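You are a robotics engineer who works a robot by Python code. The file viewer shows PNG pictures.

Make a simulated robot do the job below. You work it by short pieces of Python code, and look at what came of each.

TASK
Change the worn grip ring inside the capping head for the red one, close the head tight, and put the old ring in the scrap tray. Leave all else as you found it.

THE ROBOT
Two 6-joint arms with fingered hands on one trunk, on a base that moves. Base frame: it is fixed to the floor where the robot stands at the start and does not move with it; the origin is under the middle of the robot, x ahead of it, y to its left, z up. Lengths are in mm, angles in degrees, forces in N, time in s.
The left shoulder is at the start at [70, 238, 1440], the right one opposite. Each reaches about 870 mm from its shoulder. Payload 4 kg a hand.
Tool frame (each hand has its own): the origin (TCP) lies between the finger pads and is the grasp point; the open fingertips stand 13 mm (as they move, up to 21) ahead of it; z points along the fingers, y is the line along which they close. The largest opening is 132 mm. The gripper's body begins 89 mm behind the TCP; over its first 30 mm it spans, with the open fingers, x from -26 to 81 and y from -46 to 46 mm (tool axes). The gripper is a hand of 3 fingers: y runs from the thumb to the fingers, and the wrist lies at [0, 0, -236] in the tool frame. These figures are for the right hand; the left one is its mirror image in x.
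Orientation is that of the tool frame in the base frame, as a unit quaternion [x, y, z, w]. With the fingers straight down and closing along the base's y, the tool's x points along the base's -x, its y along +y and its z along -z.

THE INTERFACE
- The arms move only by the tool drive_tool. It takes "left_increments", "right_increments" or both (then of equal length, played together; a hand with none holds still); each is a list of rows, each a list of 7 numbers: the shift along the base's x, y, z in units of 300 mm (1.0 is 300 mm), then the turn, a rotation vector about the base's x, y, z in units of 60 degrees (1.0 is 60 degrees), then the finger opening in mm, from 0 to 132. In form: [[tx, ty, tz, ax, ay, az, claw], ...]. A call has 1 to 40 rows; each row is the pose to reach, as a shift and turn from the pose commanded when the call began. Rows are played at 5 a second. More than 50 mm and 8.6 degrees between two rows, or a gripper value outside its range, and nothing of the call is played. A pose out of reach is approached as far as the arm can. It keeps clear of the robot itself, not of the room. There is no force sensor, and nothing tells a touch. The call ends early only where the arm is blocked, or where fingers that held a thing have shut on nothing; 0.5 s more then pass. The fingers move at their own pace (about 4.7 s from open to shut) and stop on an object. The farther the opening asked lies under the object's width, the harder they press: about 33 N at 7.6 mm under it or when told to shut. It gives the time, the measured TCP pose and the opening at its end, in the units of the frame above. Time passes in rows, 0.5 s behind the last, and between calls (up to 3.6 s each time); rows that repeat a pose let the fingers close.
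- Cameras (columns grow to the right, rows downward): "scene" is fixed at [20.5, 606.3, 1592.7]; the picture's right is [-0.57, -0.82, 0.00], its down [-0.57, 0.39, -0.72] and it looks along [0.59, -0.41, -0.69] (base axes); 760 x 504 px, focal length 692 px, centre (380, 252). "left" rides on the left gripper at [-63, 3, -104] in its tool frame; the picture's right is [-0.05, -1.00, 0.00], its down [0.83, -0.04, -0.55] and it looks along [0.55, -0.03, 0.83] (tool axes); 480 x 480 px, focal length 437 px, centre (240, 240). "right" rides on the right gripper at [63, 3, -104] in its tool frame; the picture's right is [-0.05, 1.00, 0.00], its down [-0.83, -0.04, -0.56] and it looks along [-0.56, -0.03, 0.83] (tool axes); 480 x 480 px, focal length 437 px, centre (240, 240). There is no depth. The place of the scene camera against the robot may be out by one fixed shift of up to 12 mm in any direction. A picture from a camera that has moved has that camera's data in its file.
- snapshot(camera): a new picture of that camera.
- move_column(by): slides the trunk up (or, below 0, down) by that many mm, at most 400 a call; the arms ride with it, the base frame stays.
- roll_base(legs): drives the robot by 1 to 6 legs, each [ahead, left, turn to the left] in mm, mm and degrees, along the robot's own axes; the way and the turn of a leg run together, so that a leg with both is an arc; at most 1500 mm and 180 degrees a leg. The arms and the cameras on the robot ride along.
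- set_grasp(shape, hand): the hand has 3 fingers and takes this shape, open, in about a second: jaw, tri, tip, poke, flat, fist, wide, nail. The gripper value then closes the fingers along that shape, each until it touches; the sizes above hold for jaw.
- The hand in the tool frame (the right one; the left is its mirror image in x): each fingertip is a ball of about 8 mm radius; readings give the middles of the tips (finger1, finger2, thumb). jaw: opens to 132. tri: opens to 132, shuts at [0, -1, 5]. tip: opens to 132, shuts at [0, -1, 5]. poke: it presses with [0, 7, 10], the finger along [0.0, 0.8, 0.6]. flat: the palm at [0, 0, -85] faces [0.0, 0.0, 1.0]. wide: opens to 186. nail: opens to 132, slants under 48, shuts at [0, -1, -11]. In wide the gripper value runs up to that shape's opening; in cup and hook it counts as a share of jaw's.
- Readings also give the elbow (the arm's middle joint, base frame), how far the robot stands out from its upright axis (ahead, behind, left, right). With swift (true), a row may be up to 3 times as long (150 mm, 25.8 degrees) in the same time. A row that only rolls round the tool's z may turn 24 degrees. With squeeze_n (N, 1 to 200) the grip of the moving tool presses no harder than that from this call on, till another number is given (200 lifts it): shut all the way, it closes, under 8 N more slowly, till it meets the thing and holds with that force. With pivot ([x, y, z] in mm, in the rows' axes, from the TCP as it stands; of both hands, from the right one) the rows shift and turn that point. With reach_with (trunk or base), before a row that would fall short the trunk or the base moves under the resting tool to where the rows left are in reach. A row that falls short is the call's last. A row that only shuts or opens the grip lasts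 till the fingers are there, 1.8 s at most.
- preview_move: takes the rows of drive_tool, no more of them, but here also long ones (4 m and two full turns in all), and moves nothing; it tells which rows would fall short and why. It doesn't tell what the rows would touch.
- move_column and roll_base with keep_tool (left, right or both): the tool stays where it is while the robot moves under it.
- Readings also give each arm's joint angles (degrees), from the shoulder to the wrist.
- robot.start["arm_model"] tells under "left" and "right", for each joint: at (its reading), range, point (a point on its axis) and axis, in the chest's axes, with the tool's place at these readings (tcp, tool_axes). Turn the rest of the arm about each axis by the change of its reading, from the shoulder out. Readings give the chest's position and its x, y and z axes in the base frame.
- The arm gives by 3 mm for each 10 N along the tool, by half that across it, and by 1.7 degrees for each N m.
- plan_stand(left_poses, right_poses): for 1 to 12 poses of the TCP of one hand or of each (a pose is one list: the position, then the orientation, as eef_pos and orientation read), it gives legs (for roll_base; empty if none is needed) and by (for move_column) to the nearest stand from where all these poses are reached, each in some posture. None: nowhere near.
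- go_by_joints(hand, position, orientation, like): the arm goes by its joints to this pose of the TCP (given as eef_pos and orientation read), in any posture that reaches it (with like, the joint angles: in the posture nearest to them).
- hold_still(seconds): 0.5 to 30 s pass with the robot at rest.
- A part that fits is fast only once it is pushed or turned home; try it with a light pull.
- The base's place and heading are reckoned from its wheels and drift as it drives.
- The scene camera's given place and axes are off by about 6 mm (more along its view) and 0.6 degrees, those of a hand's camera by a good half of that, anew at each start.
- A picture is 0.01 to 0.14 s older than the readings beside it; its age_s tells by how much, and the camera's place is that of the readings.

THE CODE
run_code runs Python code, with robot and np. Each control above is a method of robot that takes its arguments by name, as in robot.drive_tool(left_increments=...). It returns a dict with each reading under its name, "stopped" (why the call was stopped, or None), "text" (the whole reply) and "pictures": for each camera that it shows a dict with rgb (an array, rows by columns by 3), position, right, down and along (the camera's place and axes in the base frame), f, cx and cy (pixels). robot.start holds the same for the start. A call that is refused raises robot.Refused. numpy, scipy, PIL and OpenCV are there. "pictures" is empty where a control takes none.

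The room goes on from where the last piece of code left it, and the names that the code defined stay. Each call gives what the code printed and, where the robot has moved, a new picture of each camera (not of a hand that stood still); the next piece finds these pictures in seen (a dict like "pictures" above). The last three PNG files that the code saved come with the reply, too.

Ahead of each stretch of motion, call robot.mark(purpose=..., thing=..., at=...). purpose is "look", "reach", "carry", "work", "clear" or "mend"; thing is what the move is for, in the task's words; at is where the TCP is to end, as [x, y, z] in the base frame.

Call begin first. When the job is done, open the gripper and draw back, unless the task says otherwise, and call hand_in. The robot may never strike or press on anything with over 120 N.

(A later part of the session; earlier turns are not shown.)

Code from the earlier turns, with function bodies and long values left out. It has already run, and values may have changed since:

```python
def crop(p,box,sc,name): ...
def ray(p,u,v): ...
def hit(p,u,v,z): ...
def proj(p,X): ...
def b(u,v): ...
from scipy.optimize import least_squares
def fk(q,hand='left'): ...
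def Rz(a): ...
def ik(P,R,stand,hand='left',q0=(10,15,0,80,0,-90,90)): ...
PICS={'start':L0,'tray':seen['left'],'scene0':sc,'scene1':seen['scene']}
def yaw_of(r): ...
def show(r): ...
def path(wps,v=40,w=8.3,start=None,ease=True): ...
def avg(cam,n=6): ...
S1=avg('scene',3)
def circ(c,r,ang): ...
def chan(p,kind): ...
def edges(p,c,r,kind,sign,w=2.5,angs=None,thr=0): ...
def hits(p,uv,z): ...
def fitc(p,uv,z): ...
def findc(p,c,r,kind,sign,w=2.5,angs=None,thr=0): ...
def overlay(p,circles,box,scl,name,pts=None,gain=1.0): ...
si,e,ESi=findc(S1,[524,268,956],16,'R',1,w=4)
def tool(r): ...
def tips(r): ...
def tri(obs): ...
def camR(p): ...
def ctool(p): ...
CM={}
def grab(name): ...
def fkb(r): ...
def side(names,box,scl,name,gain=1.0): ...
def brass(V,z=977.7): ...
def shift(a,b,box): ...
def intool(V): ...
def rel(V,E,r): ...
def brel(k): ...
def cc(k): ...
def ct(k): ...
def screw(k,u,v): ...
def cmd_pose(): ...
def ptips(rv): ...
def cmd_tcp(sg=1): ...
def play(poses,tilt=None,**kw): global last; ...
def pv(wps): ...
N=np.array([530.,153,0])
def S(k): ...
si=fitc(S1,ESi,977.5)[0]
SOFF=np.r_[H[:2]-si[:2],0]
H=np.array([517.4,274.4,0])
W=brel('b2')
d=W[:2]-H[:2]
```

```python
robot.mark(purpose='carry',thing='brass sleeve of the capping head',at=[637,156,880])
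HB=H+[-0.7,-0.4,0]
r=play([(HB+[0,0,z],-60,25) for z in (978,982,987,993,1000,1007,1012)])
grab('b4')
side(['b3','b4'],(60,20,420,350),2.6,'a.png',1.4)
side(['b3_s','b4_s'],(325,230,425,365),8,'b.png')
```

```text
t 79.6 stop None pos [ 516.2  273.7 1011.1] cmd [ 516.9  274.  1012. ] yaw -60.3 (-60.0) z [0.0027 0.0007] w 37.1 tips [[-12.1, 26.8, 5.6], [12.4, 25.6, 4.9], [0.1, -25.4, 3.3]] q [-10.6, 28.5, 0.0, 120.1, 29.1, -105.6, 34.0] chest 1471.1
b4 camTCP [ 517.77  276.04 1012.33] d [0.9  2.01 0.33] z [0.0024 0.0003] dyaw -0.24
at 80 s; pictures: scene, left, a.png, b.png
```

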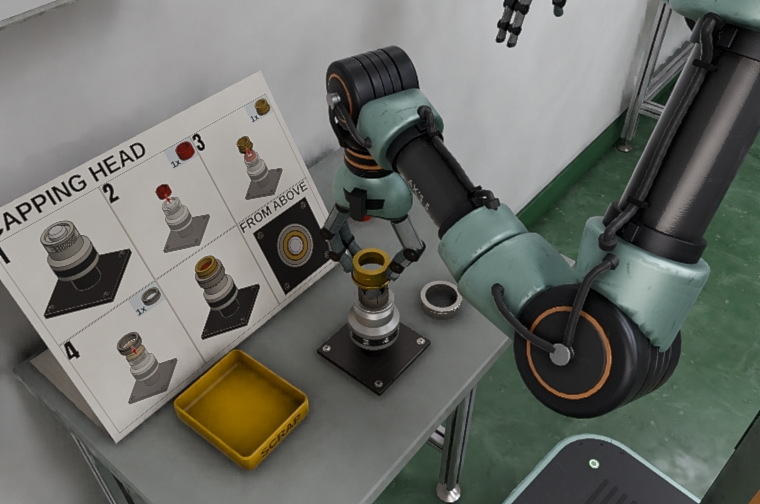

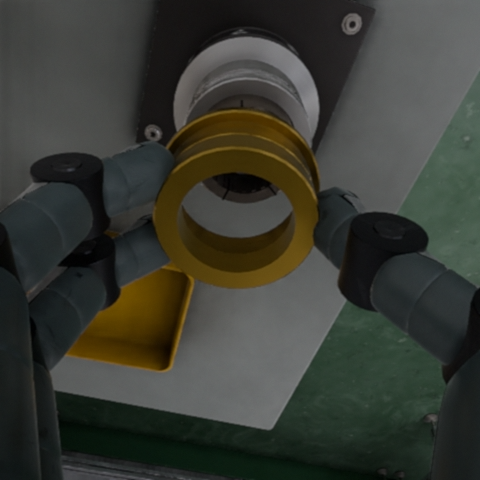

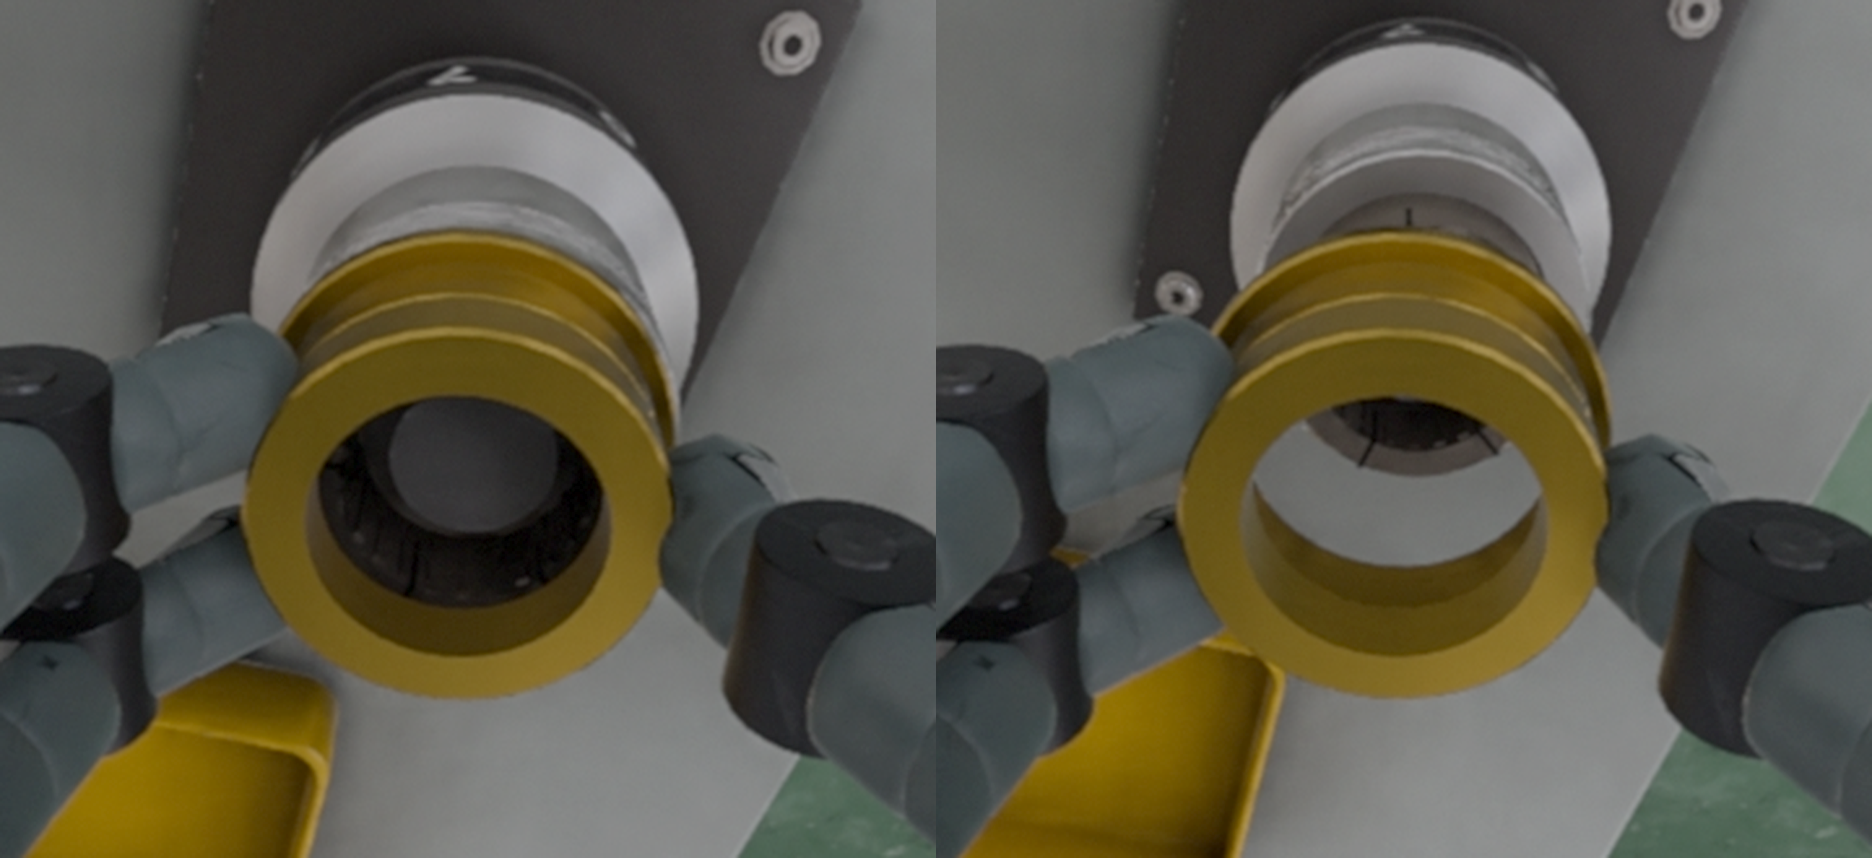

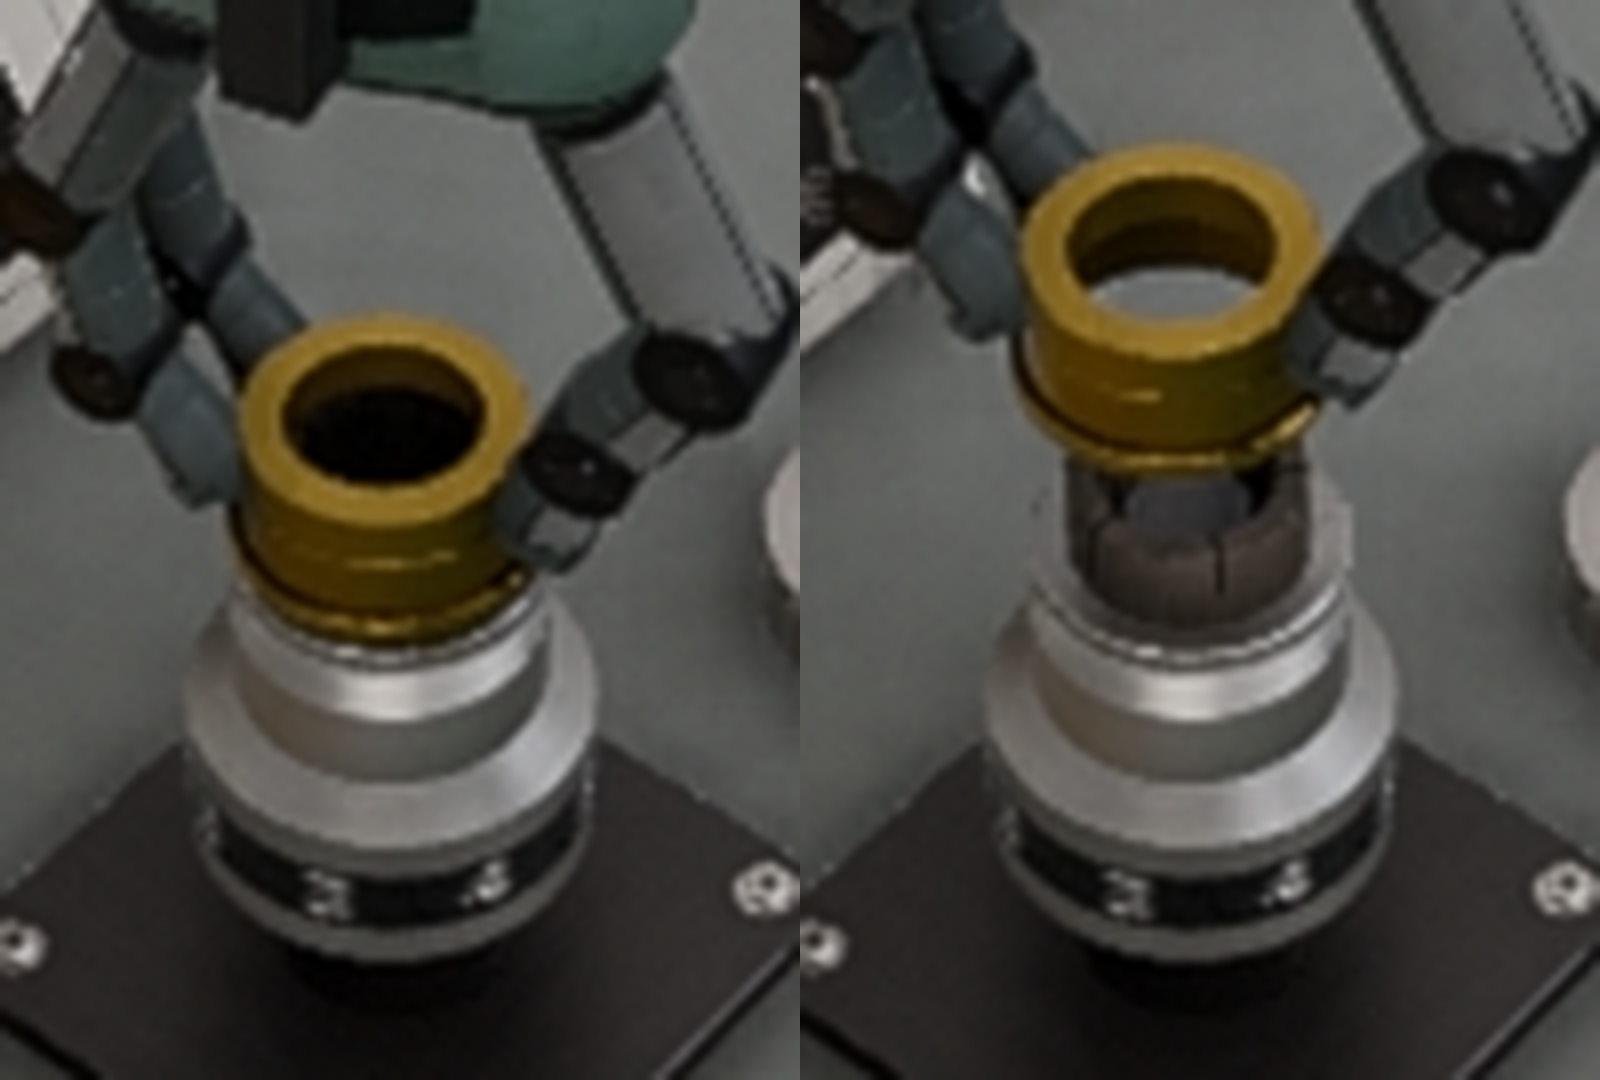

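```python
Bp=np.array([634.,155,0])
ps=path([((560,232,1002),-78,25),((622,167,945),-102,25),(Bp+[0,0,888],-110,25)],v=36)
ps+=[(Bp+[0,0,z],-110,25) for z in (879,873,870)]
r=play(ps)
grab('b5')
side(['b4','b5'],(60,20,420,350),2.6,'a.png',1.4)
side(['b5_s'],(330,200,470,365),7,'b.png',1.2)
```

```text
t 82.1 stop None pos [631.  152.6 871.3] cmd [634. 155. 870.] yaw -109.8 (-110.0) z [-0.0028  0.0005] w 37.1 tips [[-12.1, 26.8, 5.6], [12.4, 25.6, 4.9], [0.1, -25.4, 3.3]] q [6.1, -7.0, 0.0, 80.4, -7.0, -86.6, -28.7] chest 1470.5
b5 camTCP [632.42 155.18 871.09] d [-1.58  0.18  1.09] z [-0.005  -0.0004] dyaw 0.28
at 82 s; pictures: scene, left, a.png, b.png
```

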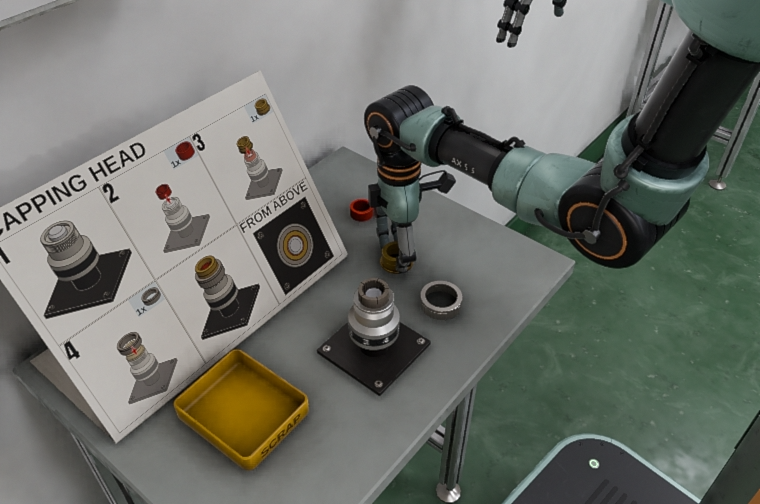

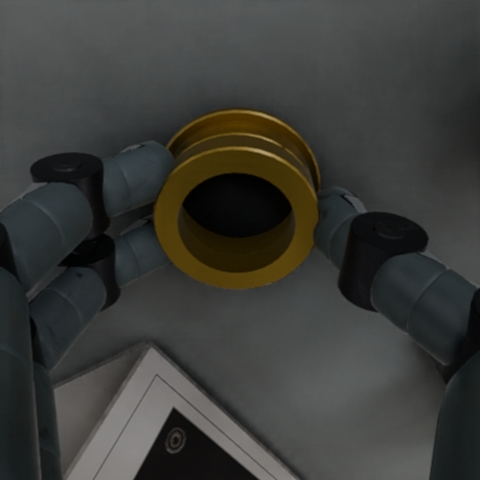

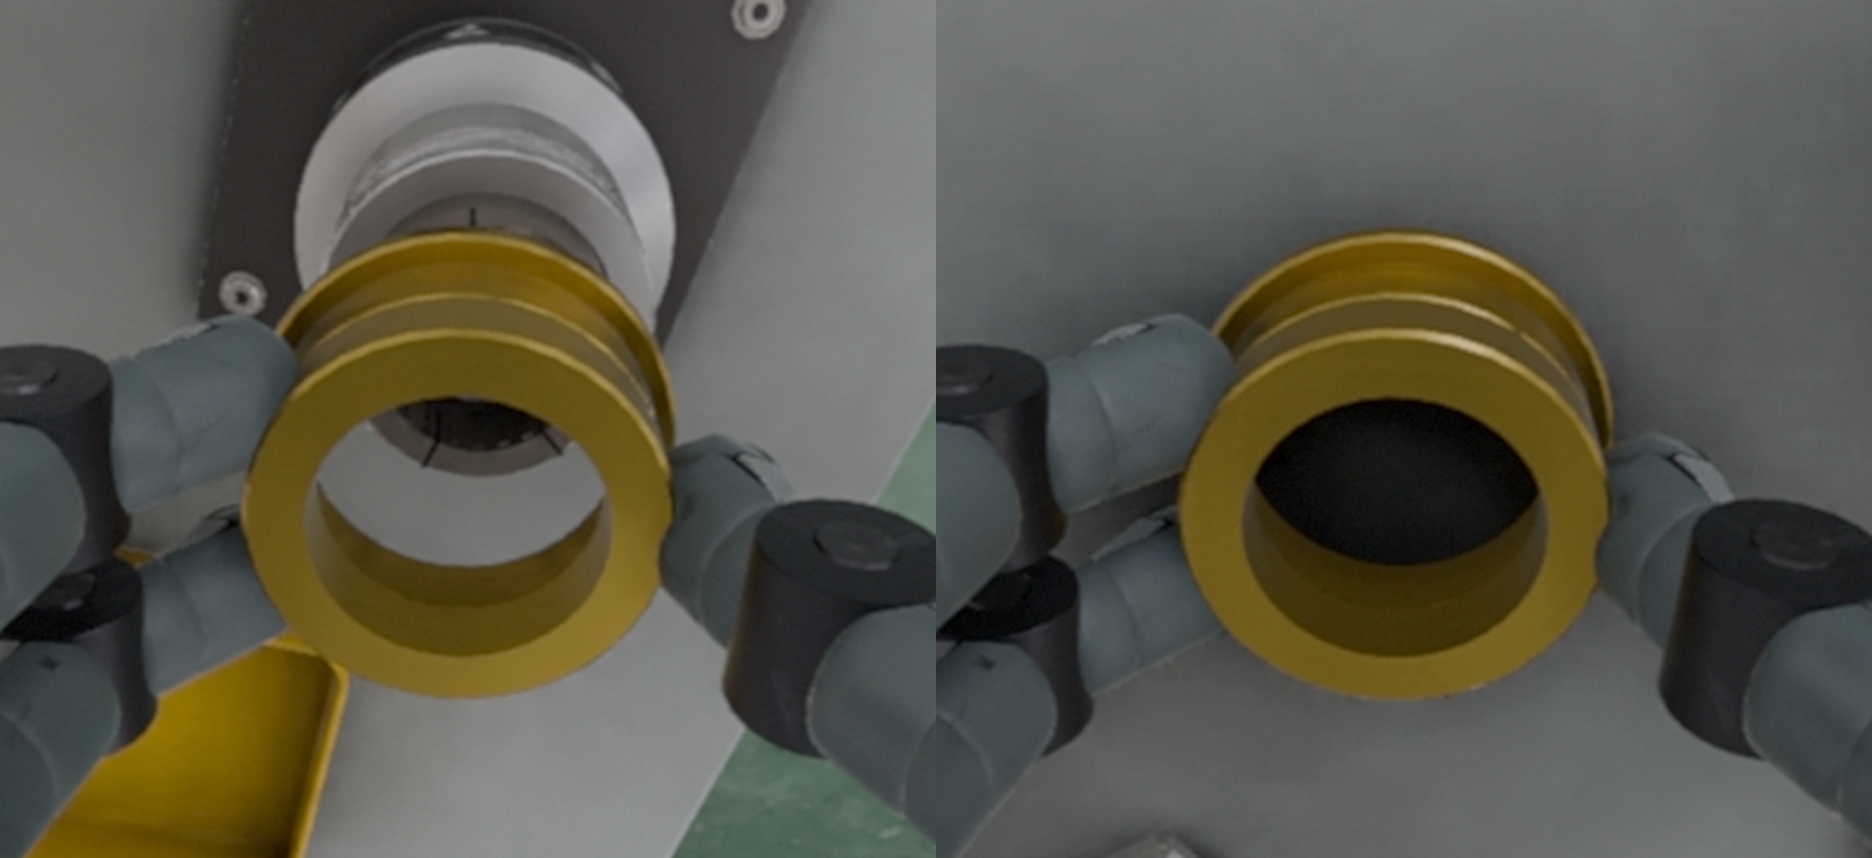

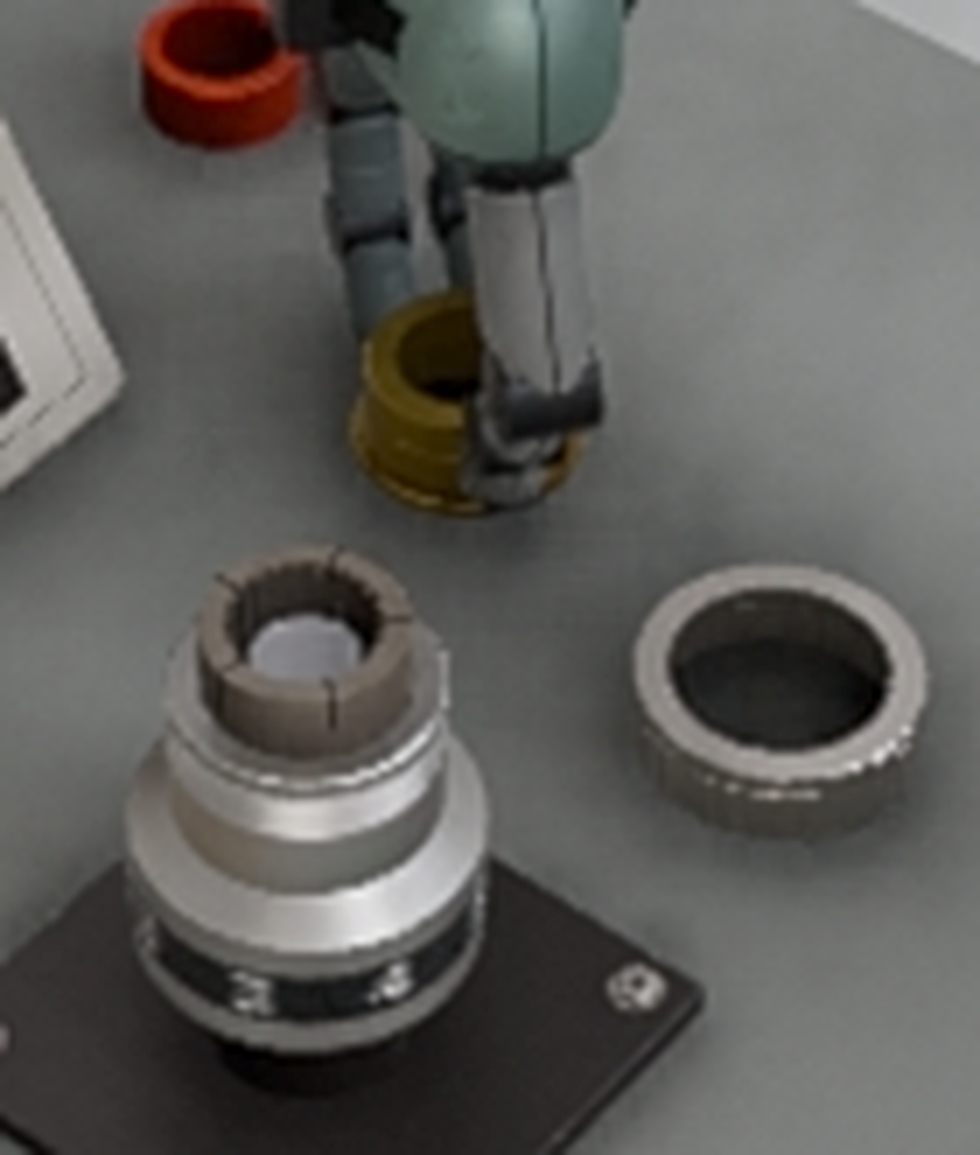

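```python
r=play([(Bp+[0,0,868.8],-110,25),(Bp+[0,0,868.8],-110,60)])
grab('b6')
def inhand(k,z,r,kind,sign,w=1.8,angs=None,c=(0,0)):
    q=ct(k); v,e,E=findc(q,[c[0],c[1],z],r,kind,sign,w=w,angs=angs); o=q['position']; X=o+(np.r_[v[:2],z]-o)*r/v[2]
    W=CM[k]['p']+Rz(CM[k]['yaw'])@X; print(k,'fit',v.round(2),round(e,3),'rel',X.round(2),'cmd frame',W.round(2)); return X,W,E
for k in ('b2','b3','b4','b5','b6'): X,WB,E=inhand(k,3.5,15.88,'y',1)
robot.mark(purpose='reach',thing='worn grip ring',at=[517,274,968])
r=play(path([(Bp+[0,0,905],-108,60),((600,190,972),-90,58),((548,243,996),-70,58),(H+[0,0,992],-60,58)],v=38))
grab('o1')
side(['o1'],(120,20,380,280),4,'a.png',1.3)
overlay(S('o1_s'),[],(335,255,415,345),12,'b.png',pts=proj(S('b1_s'),[np.array([517.3,275.2,0])+[-0.823*rr,0.568*rr,z] for rr,z in [(0,969),(18.7,969),(18.7,955),(25,955)]]))
```

```text
t 83.4 stop None pos [630.3 152.5 868.6] cmd [634.  155.  868.8] yaw -109.8 (-110.0) z [-0.0056  0.001 ] w 59.7 tips [[-12.6, 38.4, 4.5], [12.2, 37.8, 5.5], [-0.5, -38.6, 4.3]] q [6.1, -7.0, 0.0, 79.9, -7.0, -86.2, -28.6] chest 1470.5
b6 camTCP [631.91 153.9  869.4 ] d [-2.09 -1.1   0.6 ] z [-0.0071 -0.0011] dyaw 0.27
b2 fit [ 0.23  0.17 15.83] 0.045 rel [0.05 0.16 3.21] cmd frame [517.57 274.44 978.71]
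b3 fit [ 0.22  1.45 15.91] 0.059 rel [0.34 1.46 3.68] cmd frame [519.   274.87 979.18]
b4 fit [ 0.26  1.44 15.95] 0.083 rel [0.54 1.45 3.96] cmd frame [ 518.4   274.29 1015.96]
b5 fit [ 0.07  1.4  15.85] 0.072 rel [-0.04  1.4   3.32] cmd frame [635.33 154.56 873.32]
b6 fit [-1.8   1.69 16.21] 0.046 rel [-0.49  1.73  5.52] cmd frame [635.8  154.87 874.32]
t 85.5 stop None pos [513.9 272.2 992. ] cmd [517.6 274.4 992. ] yaw -59.7 (-60.0) z [ 0.0005 -0.0072] w 58.0 tips [[-12.0, 36.5, 5.4], [11.2, 37.2, 4.9], [-0.1, -38.3, 3.6]] q [-11.2, 26.2, 0.0, 117.3, 26.7, -103.3, 32.1] chest 1470.3
o1 camTCP [516.72 275.33 991.3 ] d [-0.85  0.9  -0.7 ] z [-0.0036 -0.0063] dyaw 0.11
at 85 s; pictures: scene, left, a.png, b.png
```

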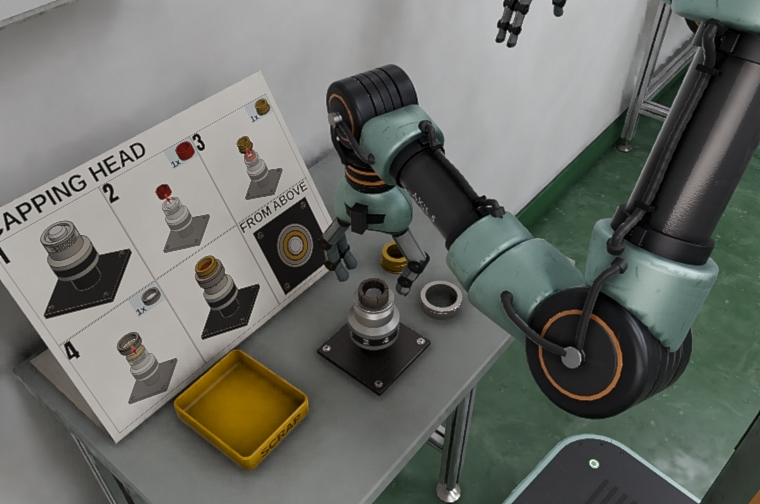

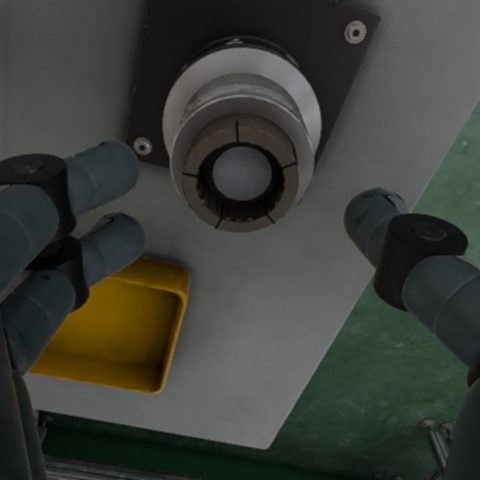

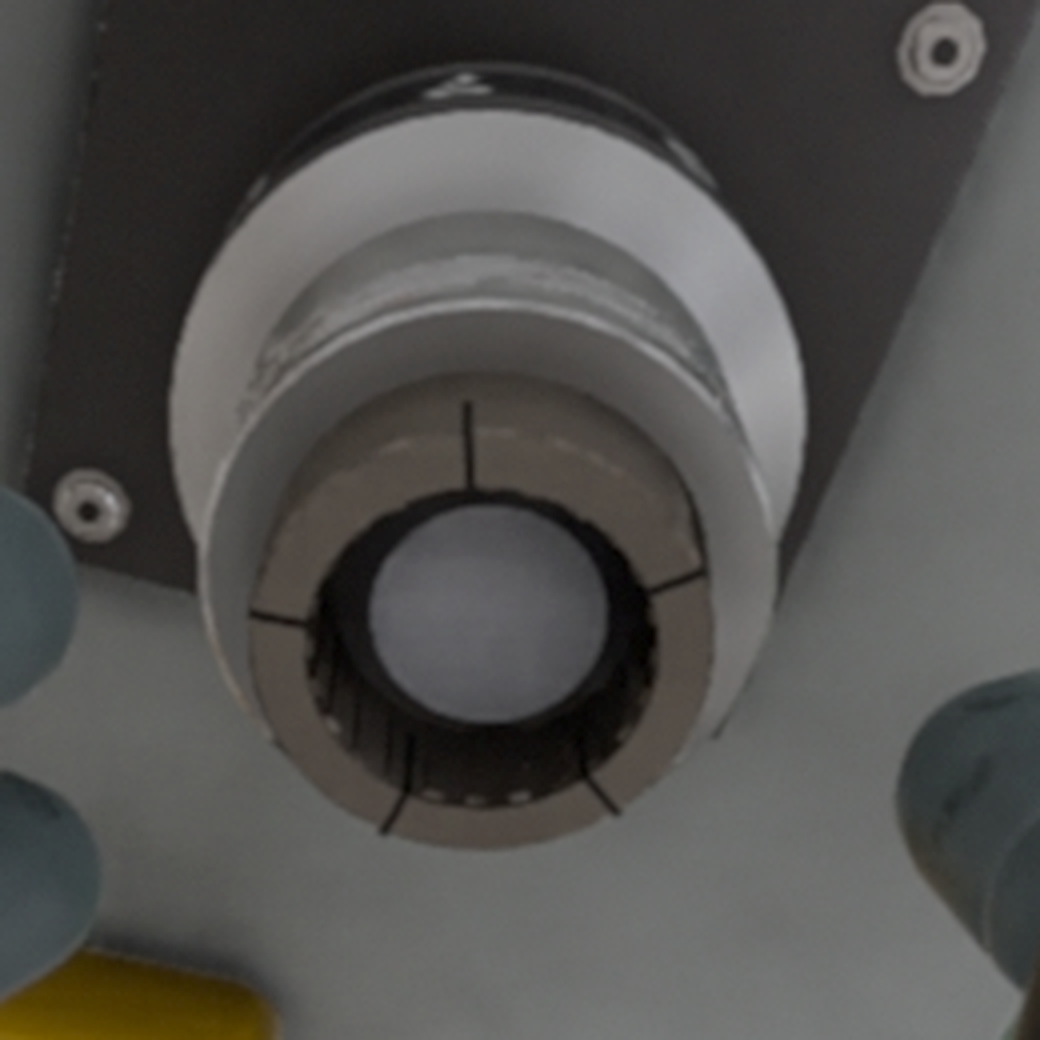

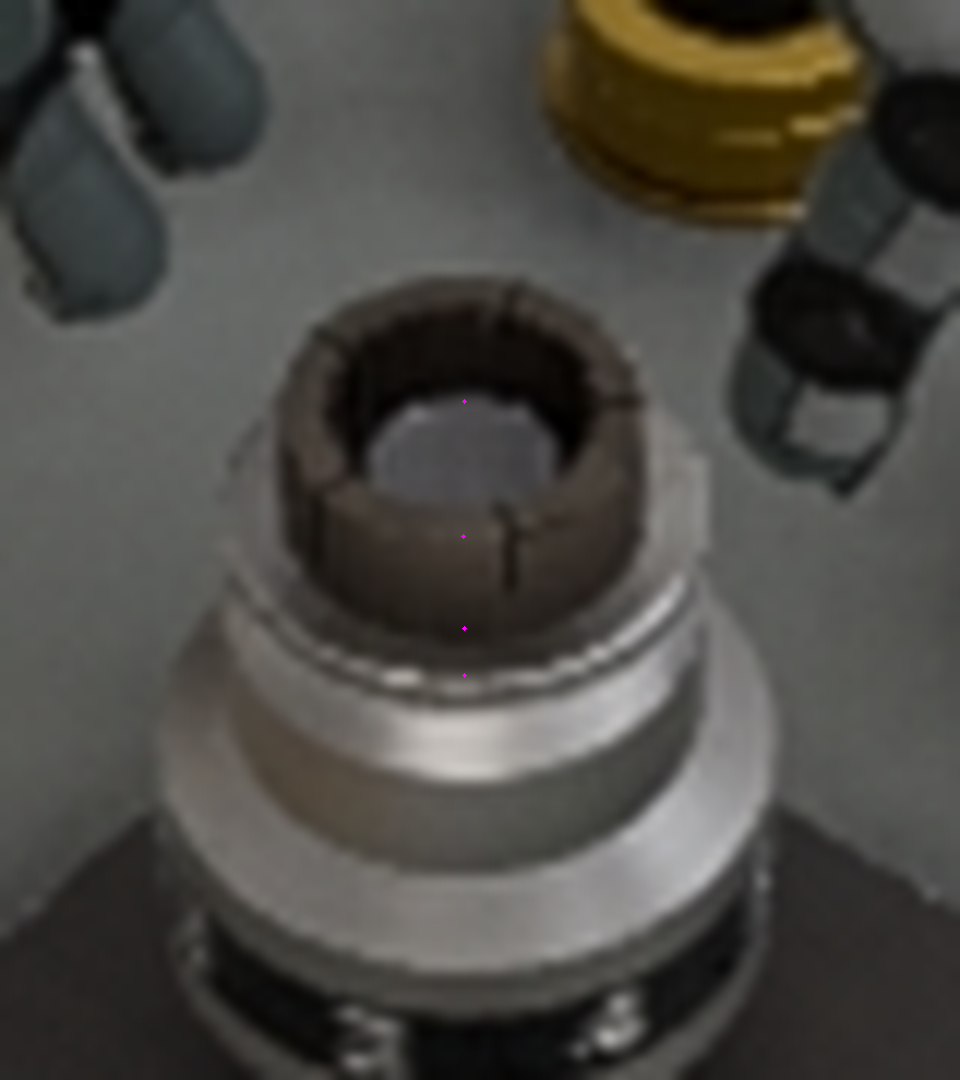

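```python
def shoulder(k,angs=None):
    q=cc(k); a=CM[k]['yaw']+(np.arange(-72,73,3) if angs is None else angs)
    v,e,E=findc(q,[517.5,274.5,918],32.9,'g',-1,w=3,angs=a)
    X=hits(q,E,918)[:,:2]; c=least_squares(lambda c:np.linalg.norm(X-c,axis=1)-RS,v[:2],loss='cauchy',f_scale=.2).x
    print(k,'shoulder',v.round(2),round(e,3),'fixed r',c.round(2)); return c
RS=32.9
for k in ('v3','v4','v5','v6','v8','v11','v14','v15','v16','b1','b2','b3','b4','o1'): shoulder(k)
r=play(path([(H+[0,0,971.3],-60,54)],v=12))
grab('o2'); shoulder('o2')
r=play([(H+[-0.6,-0.3,971.3],-60,48),(H+[-0.6,-0.3,971.3],-60,15)],squeeze_n=20)
grab('o3'); shoulder('o3')
side(['o2','o3'],(60,20,420,350),2.6,'a.png',1.4)
side(['o2_s','o3_s'],(325,230,425,365),8,'b.png')
```

```text
v3 shoulder [518.14 276.35  32.97] 0.04 fixed r [518.13 276.43]
v4 shoulder [517.69 275.65  33.13] 0.051 fixed r [517.64 275.92]
v5 shoulder [517.17 275.59  33.08] 0.018 fixed r [516.95 275.55]
v6 shoulder [517.15 275.24  33.31] 0.047 fixed r [517.48 274.87]
v8 shoulder [516.82 275.71  33.06] 0.015 fixed r [516.78 275.9 ]
v11 shoulder [517.04 274.96  33.22] 0.012 fixed r [516.95 275.35]
v14 shoulder [517.   275.83  33.01] 0.025 fixed r [516.98 275.95]
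v15 shoulder [516.5  275.35  33.1 ] 0.042 fixed r [516.33 275.17]
v16 shoulder [514.9  276.23  33.25] 0.026 fixed r [514.63 275.91]
b1 shoulder [516.47 274.9   33.4 ] 0.048 fixed r [516.79 274.4 ]
b2 shoulder [515.86 276.15  33.41] 0.022 fixed r [516.16 275.63]
b3 shoulder [516.33 275.59  33.29] 0.011 fixed r [516.57 275.18]
b4 shoulder [514.36 273.7   33.32] 0.031 fixed r [514.62 273.28]
o1 shoulder [516.4  275.77  33.31] 0.008 fixed r [516.64 275.33]
t 86.5 stop None pos [515.7 273.  971.9] cmd [517.6 274.4 971.3] yaw -59.8 (-60.0) z [-0.003  -0.0052] w 53.1 tips [[-12.0, 34.0, 4.9], [12.3, 33.9, 6.3], [0.0, -36.0, 3.8]] q [-11.3, 24.0, 0.0, 114.0, 24.2, -100.7, 29.8] chest 1470.3
o2 camTCP [519.53 273.7  972.18] d [ 1.96 -0.73  0.88] z [-0.0023 -0.0056] dyaw 0.14
o2 shoulder [514.66 275.49  33.13] 0.023 fixed r [514.8  275.25]
t 87.9 stop None pos [514.9 271.6 970.4] cmd [517.  274.1 971.3] yaw -59.8 (-60.0) z [-0.003  -0.0052] w 31.8 tips [[-11.8, 23.1, 5.9], [12.1, 24.8, 5.4], [0.0, -23.2, 3.2]] q [-11.6, 24.1, 0.0, 114.2, 24.3, -100.6, 29.8] chest 1470.2
o3 camTCP [515.98 273.84 970.22] d [-0.99 -0.29 -1.08] z [-0.0023 -0.007 ] dyaw -0.02
o3 shoulder [516.03 275.69  33.23] 0.017 fixed r [516.22 275.34]
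at 88 s; pictures: scene, left, a.png, b.png
```

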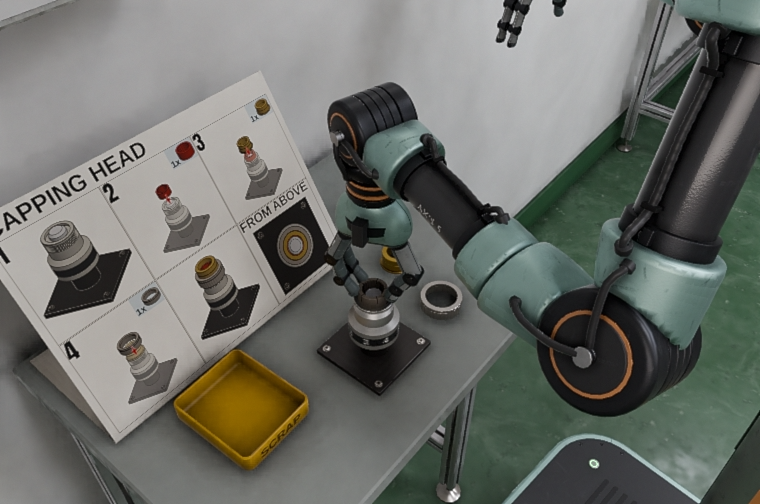

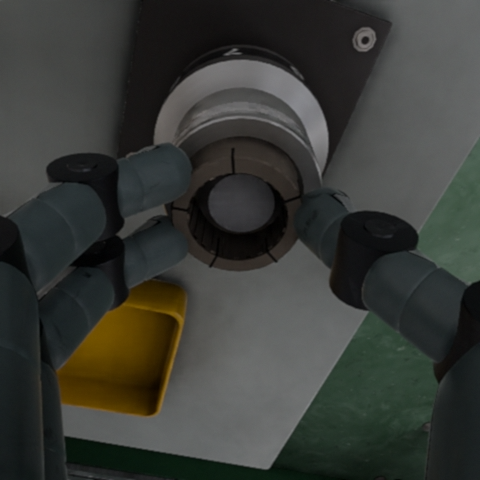

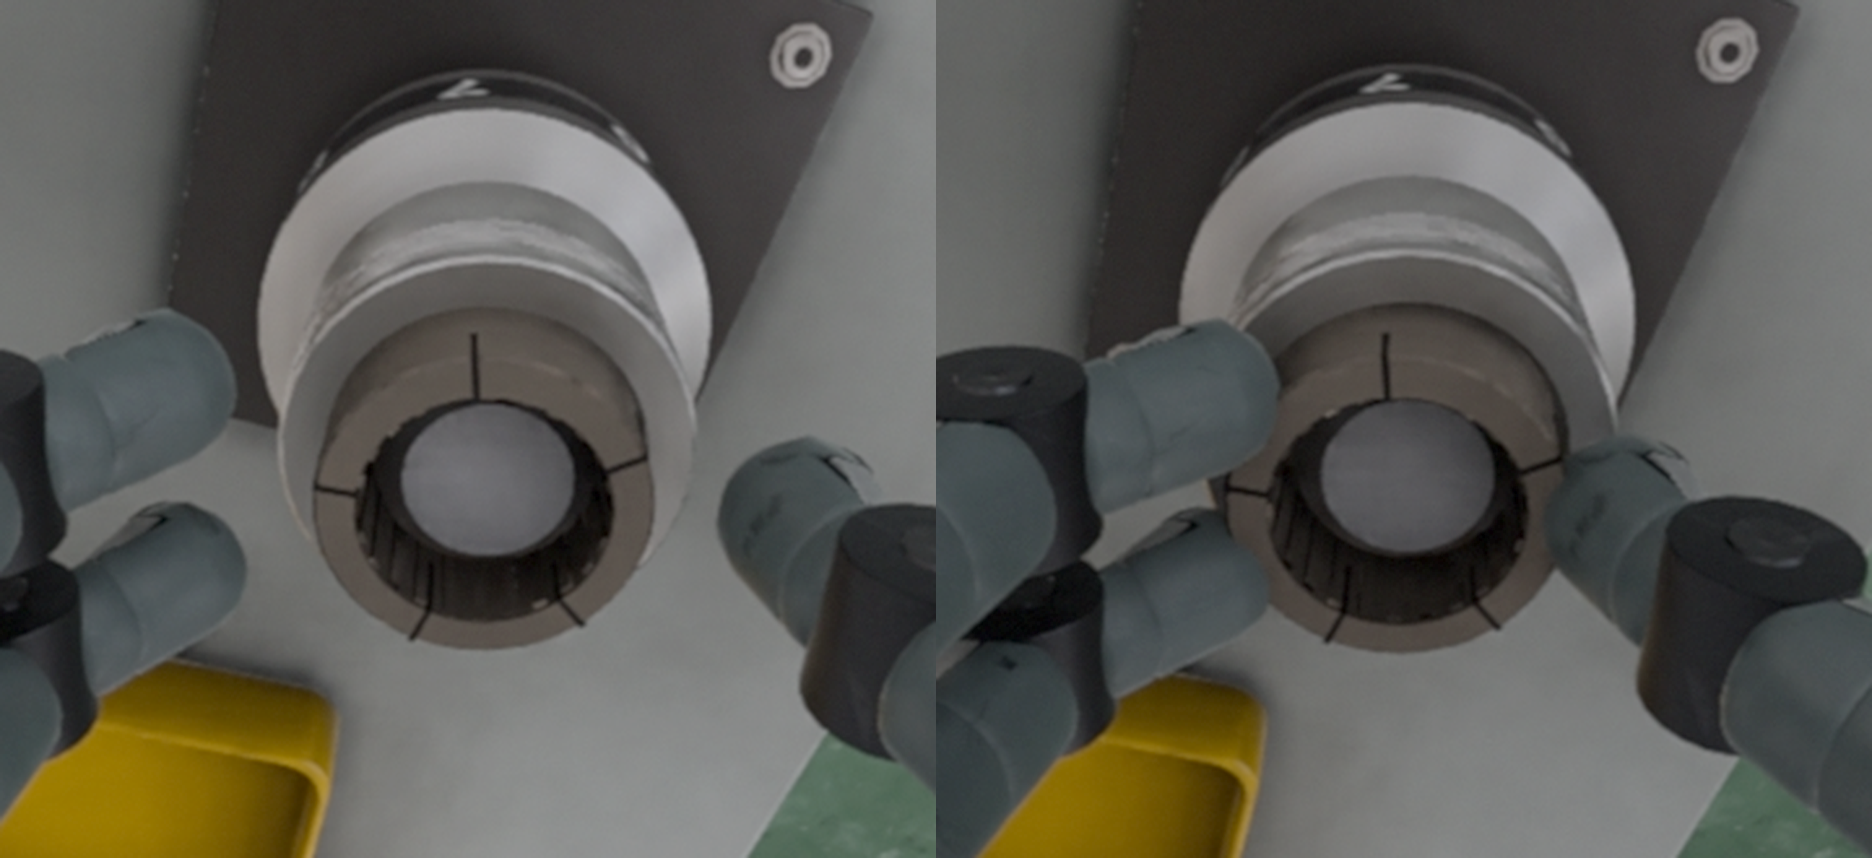

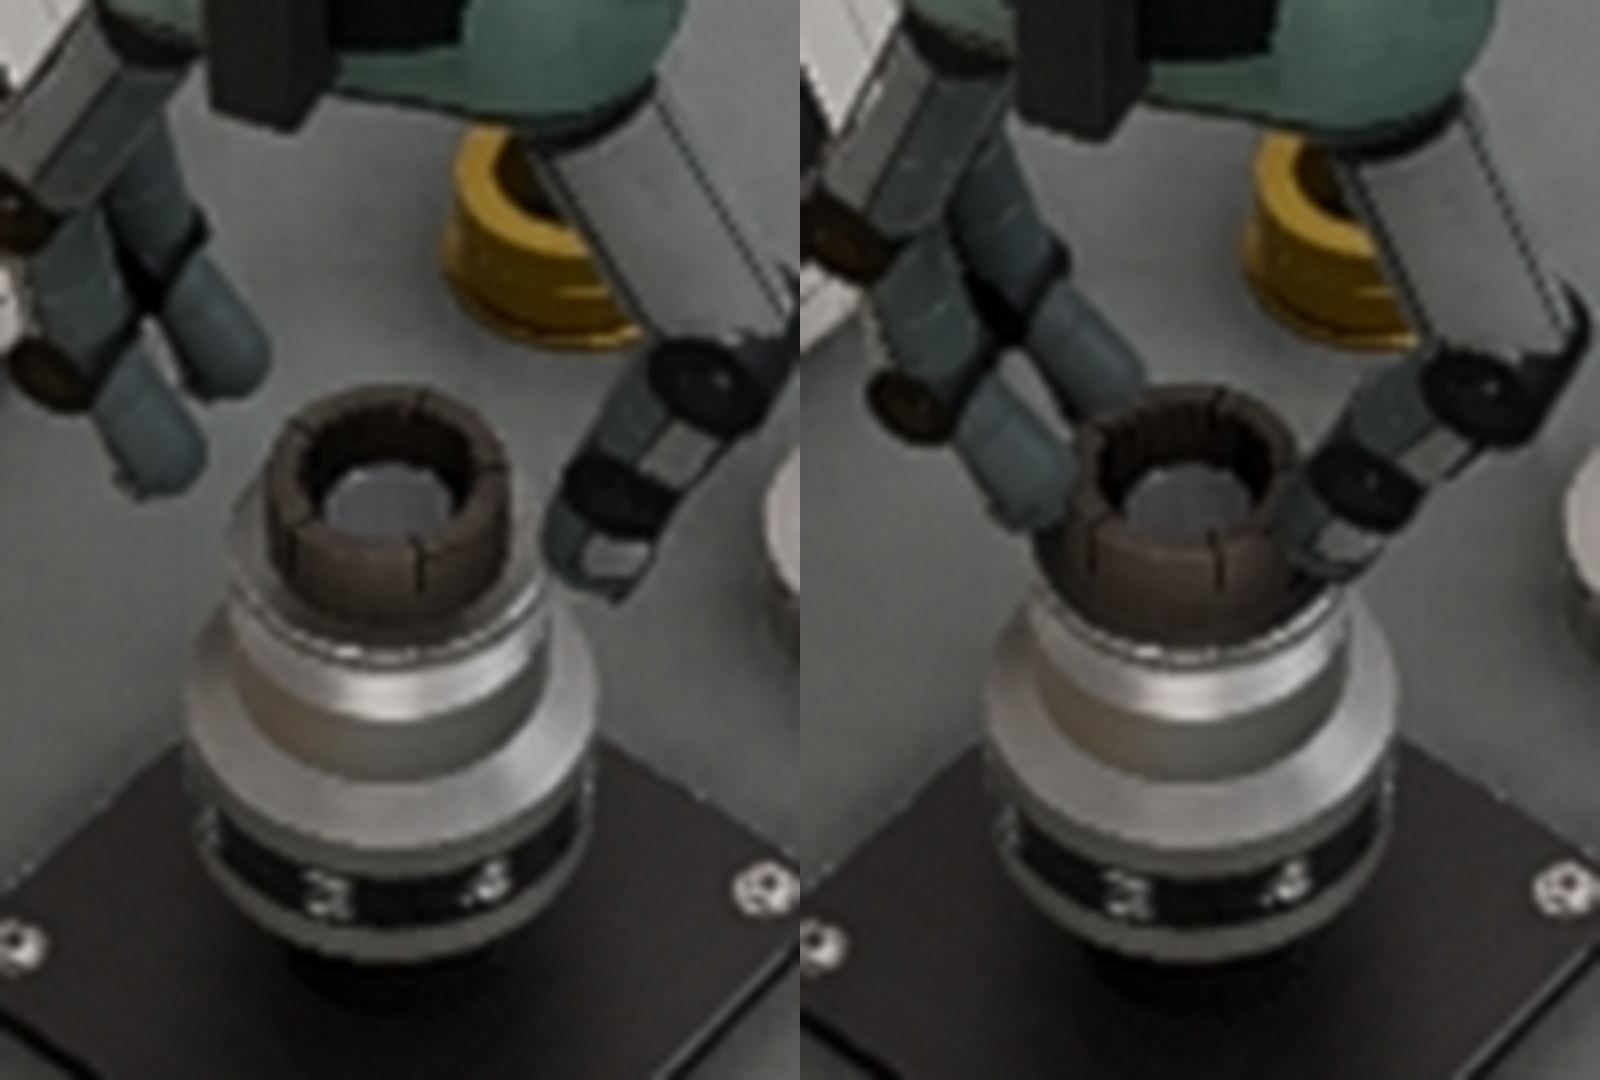

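```python
robot.mark(purpose='carry',thing='worn grip ring',at=[520,462,873])
HO=H+[-0.6,-0.3,0]
r=play([(HO+[0,0,z],-60,15) for z in (973.5,977,982,989,997)])
grab('o4'); shoulder('o4')
side(['o3','o4'],(60,20,420,350),2.6,'a.png',1.4)
side(['o3_s','o4_s'],(325,230,425,365),8,'b.png')
crop(PICS['o4_s'],(160,330,330,480),6,'c.png')
```

```text
t 89.3 stop None pos [514.  272.1 996.6] cmd [517.  274.1 997. ] yaw -59.8 (-60.0) z [-0.0003 -0.0045] w 31.5 tips [[-11.8, 23.1, 5.9], [12.1, 24.8, 5.4], [0.0, -23.2, 3.2]] q [-11.2, 26.5, 0.0, 118.1, 27.0, -103.9, 32.6] chest 1470.3
o4 camTCP [516.41 273.77 996.88] d [-0.56 -0.36 -0.12] z [-0.0007 -0.0046] dyaw 0.02
o4 shoulder [516.25 276.73  33.38] 0.047 fixed r [516.54 276.23]
at 89 s; pictures: scene, left, a.png, b.png, c.png
```

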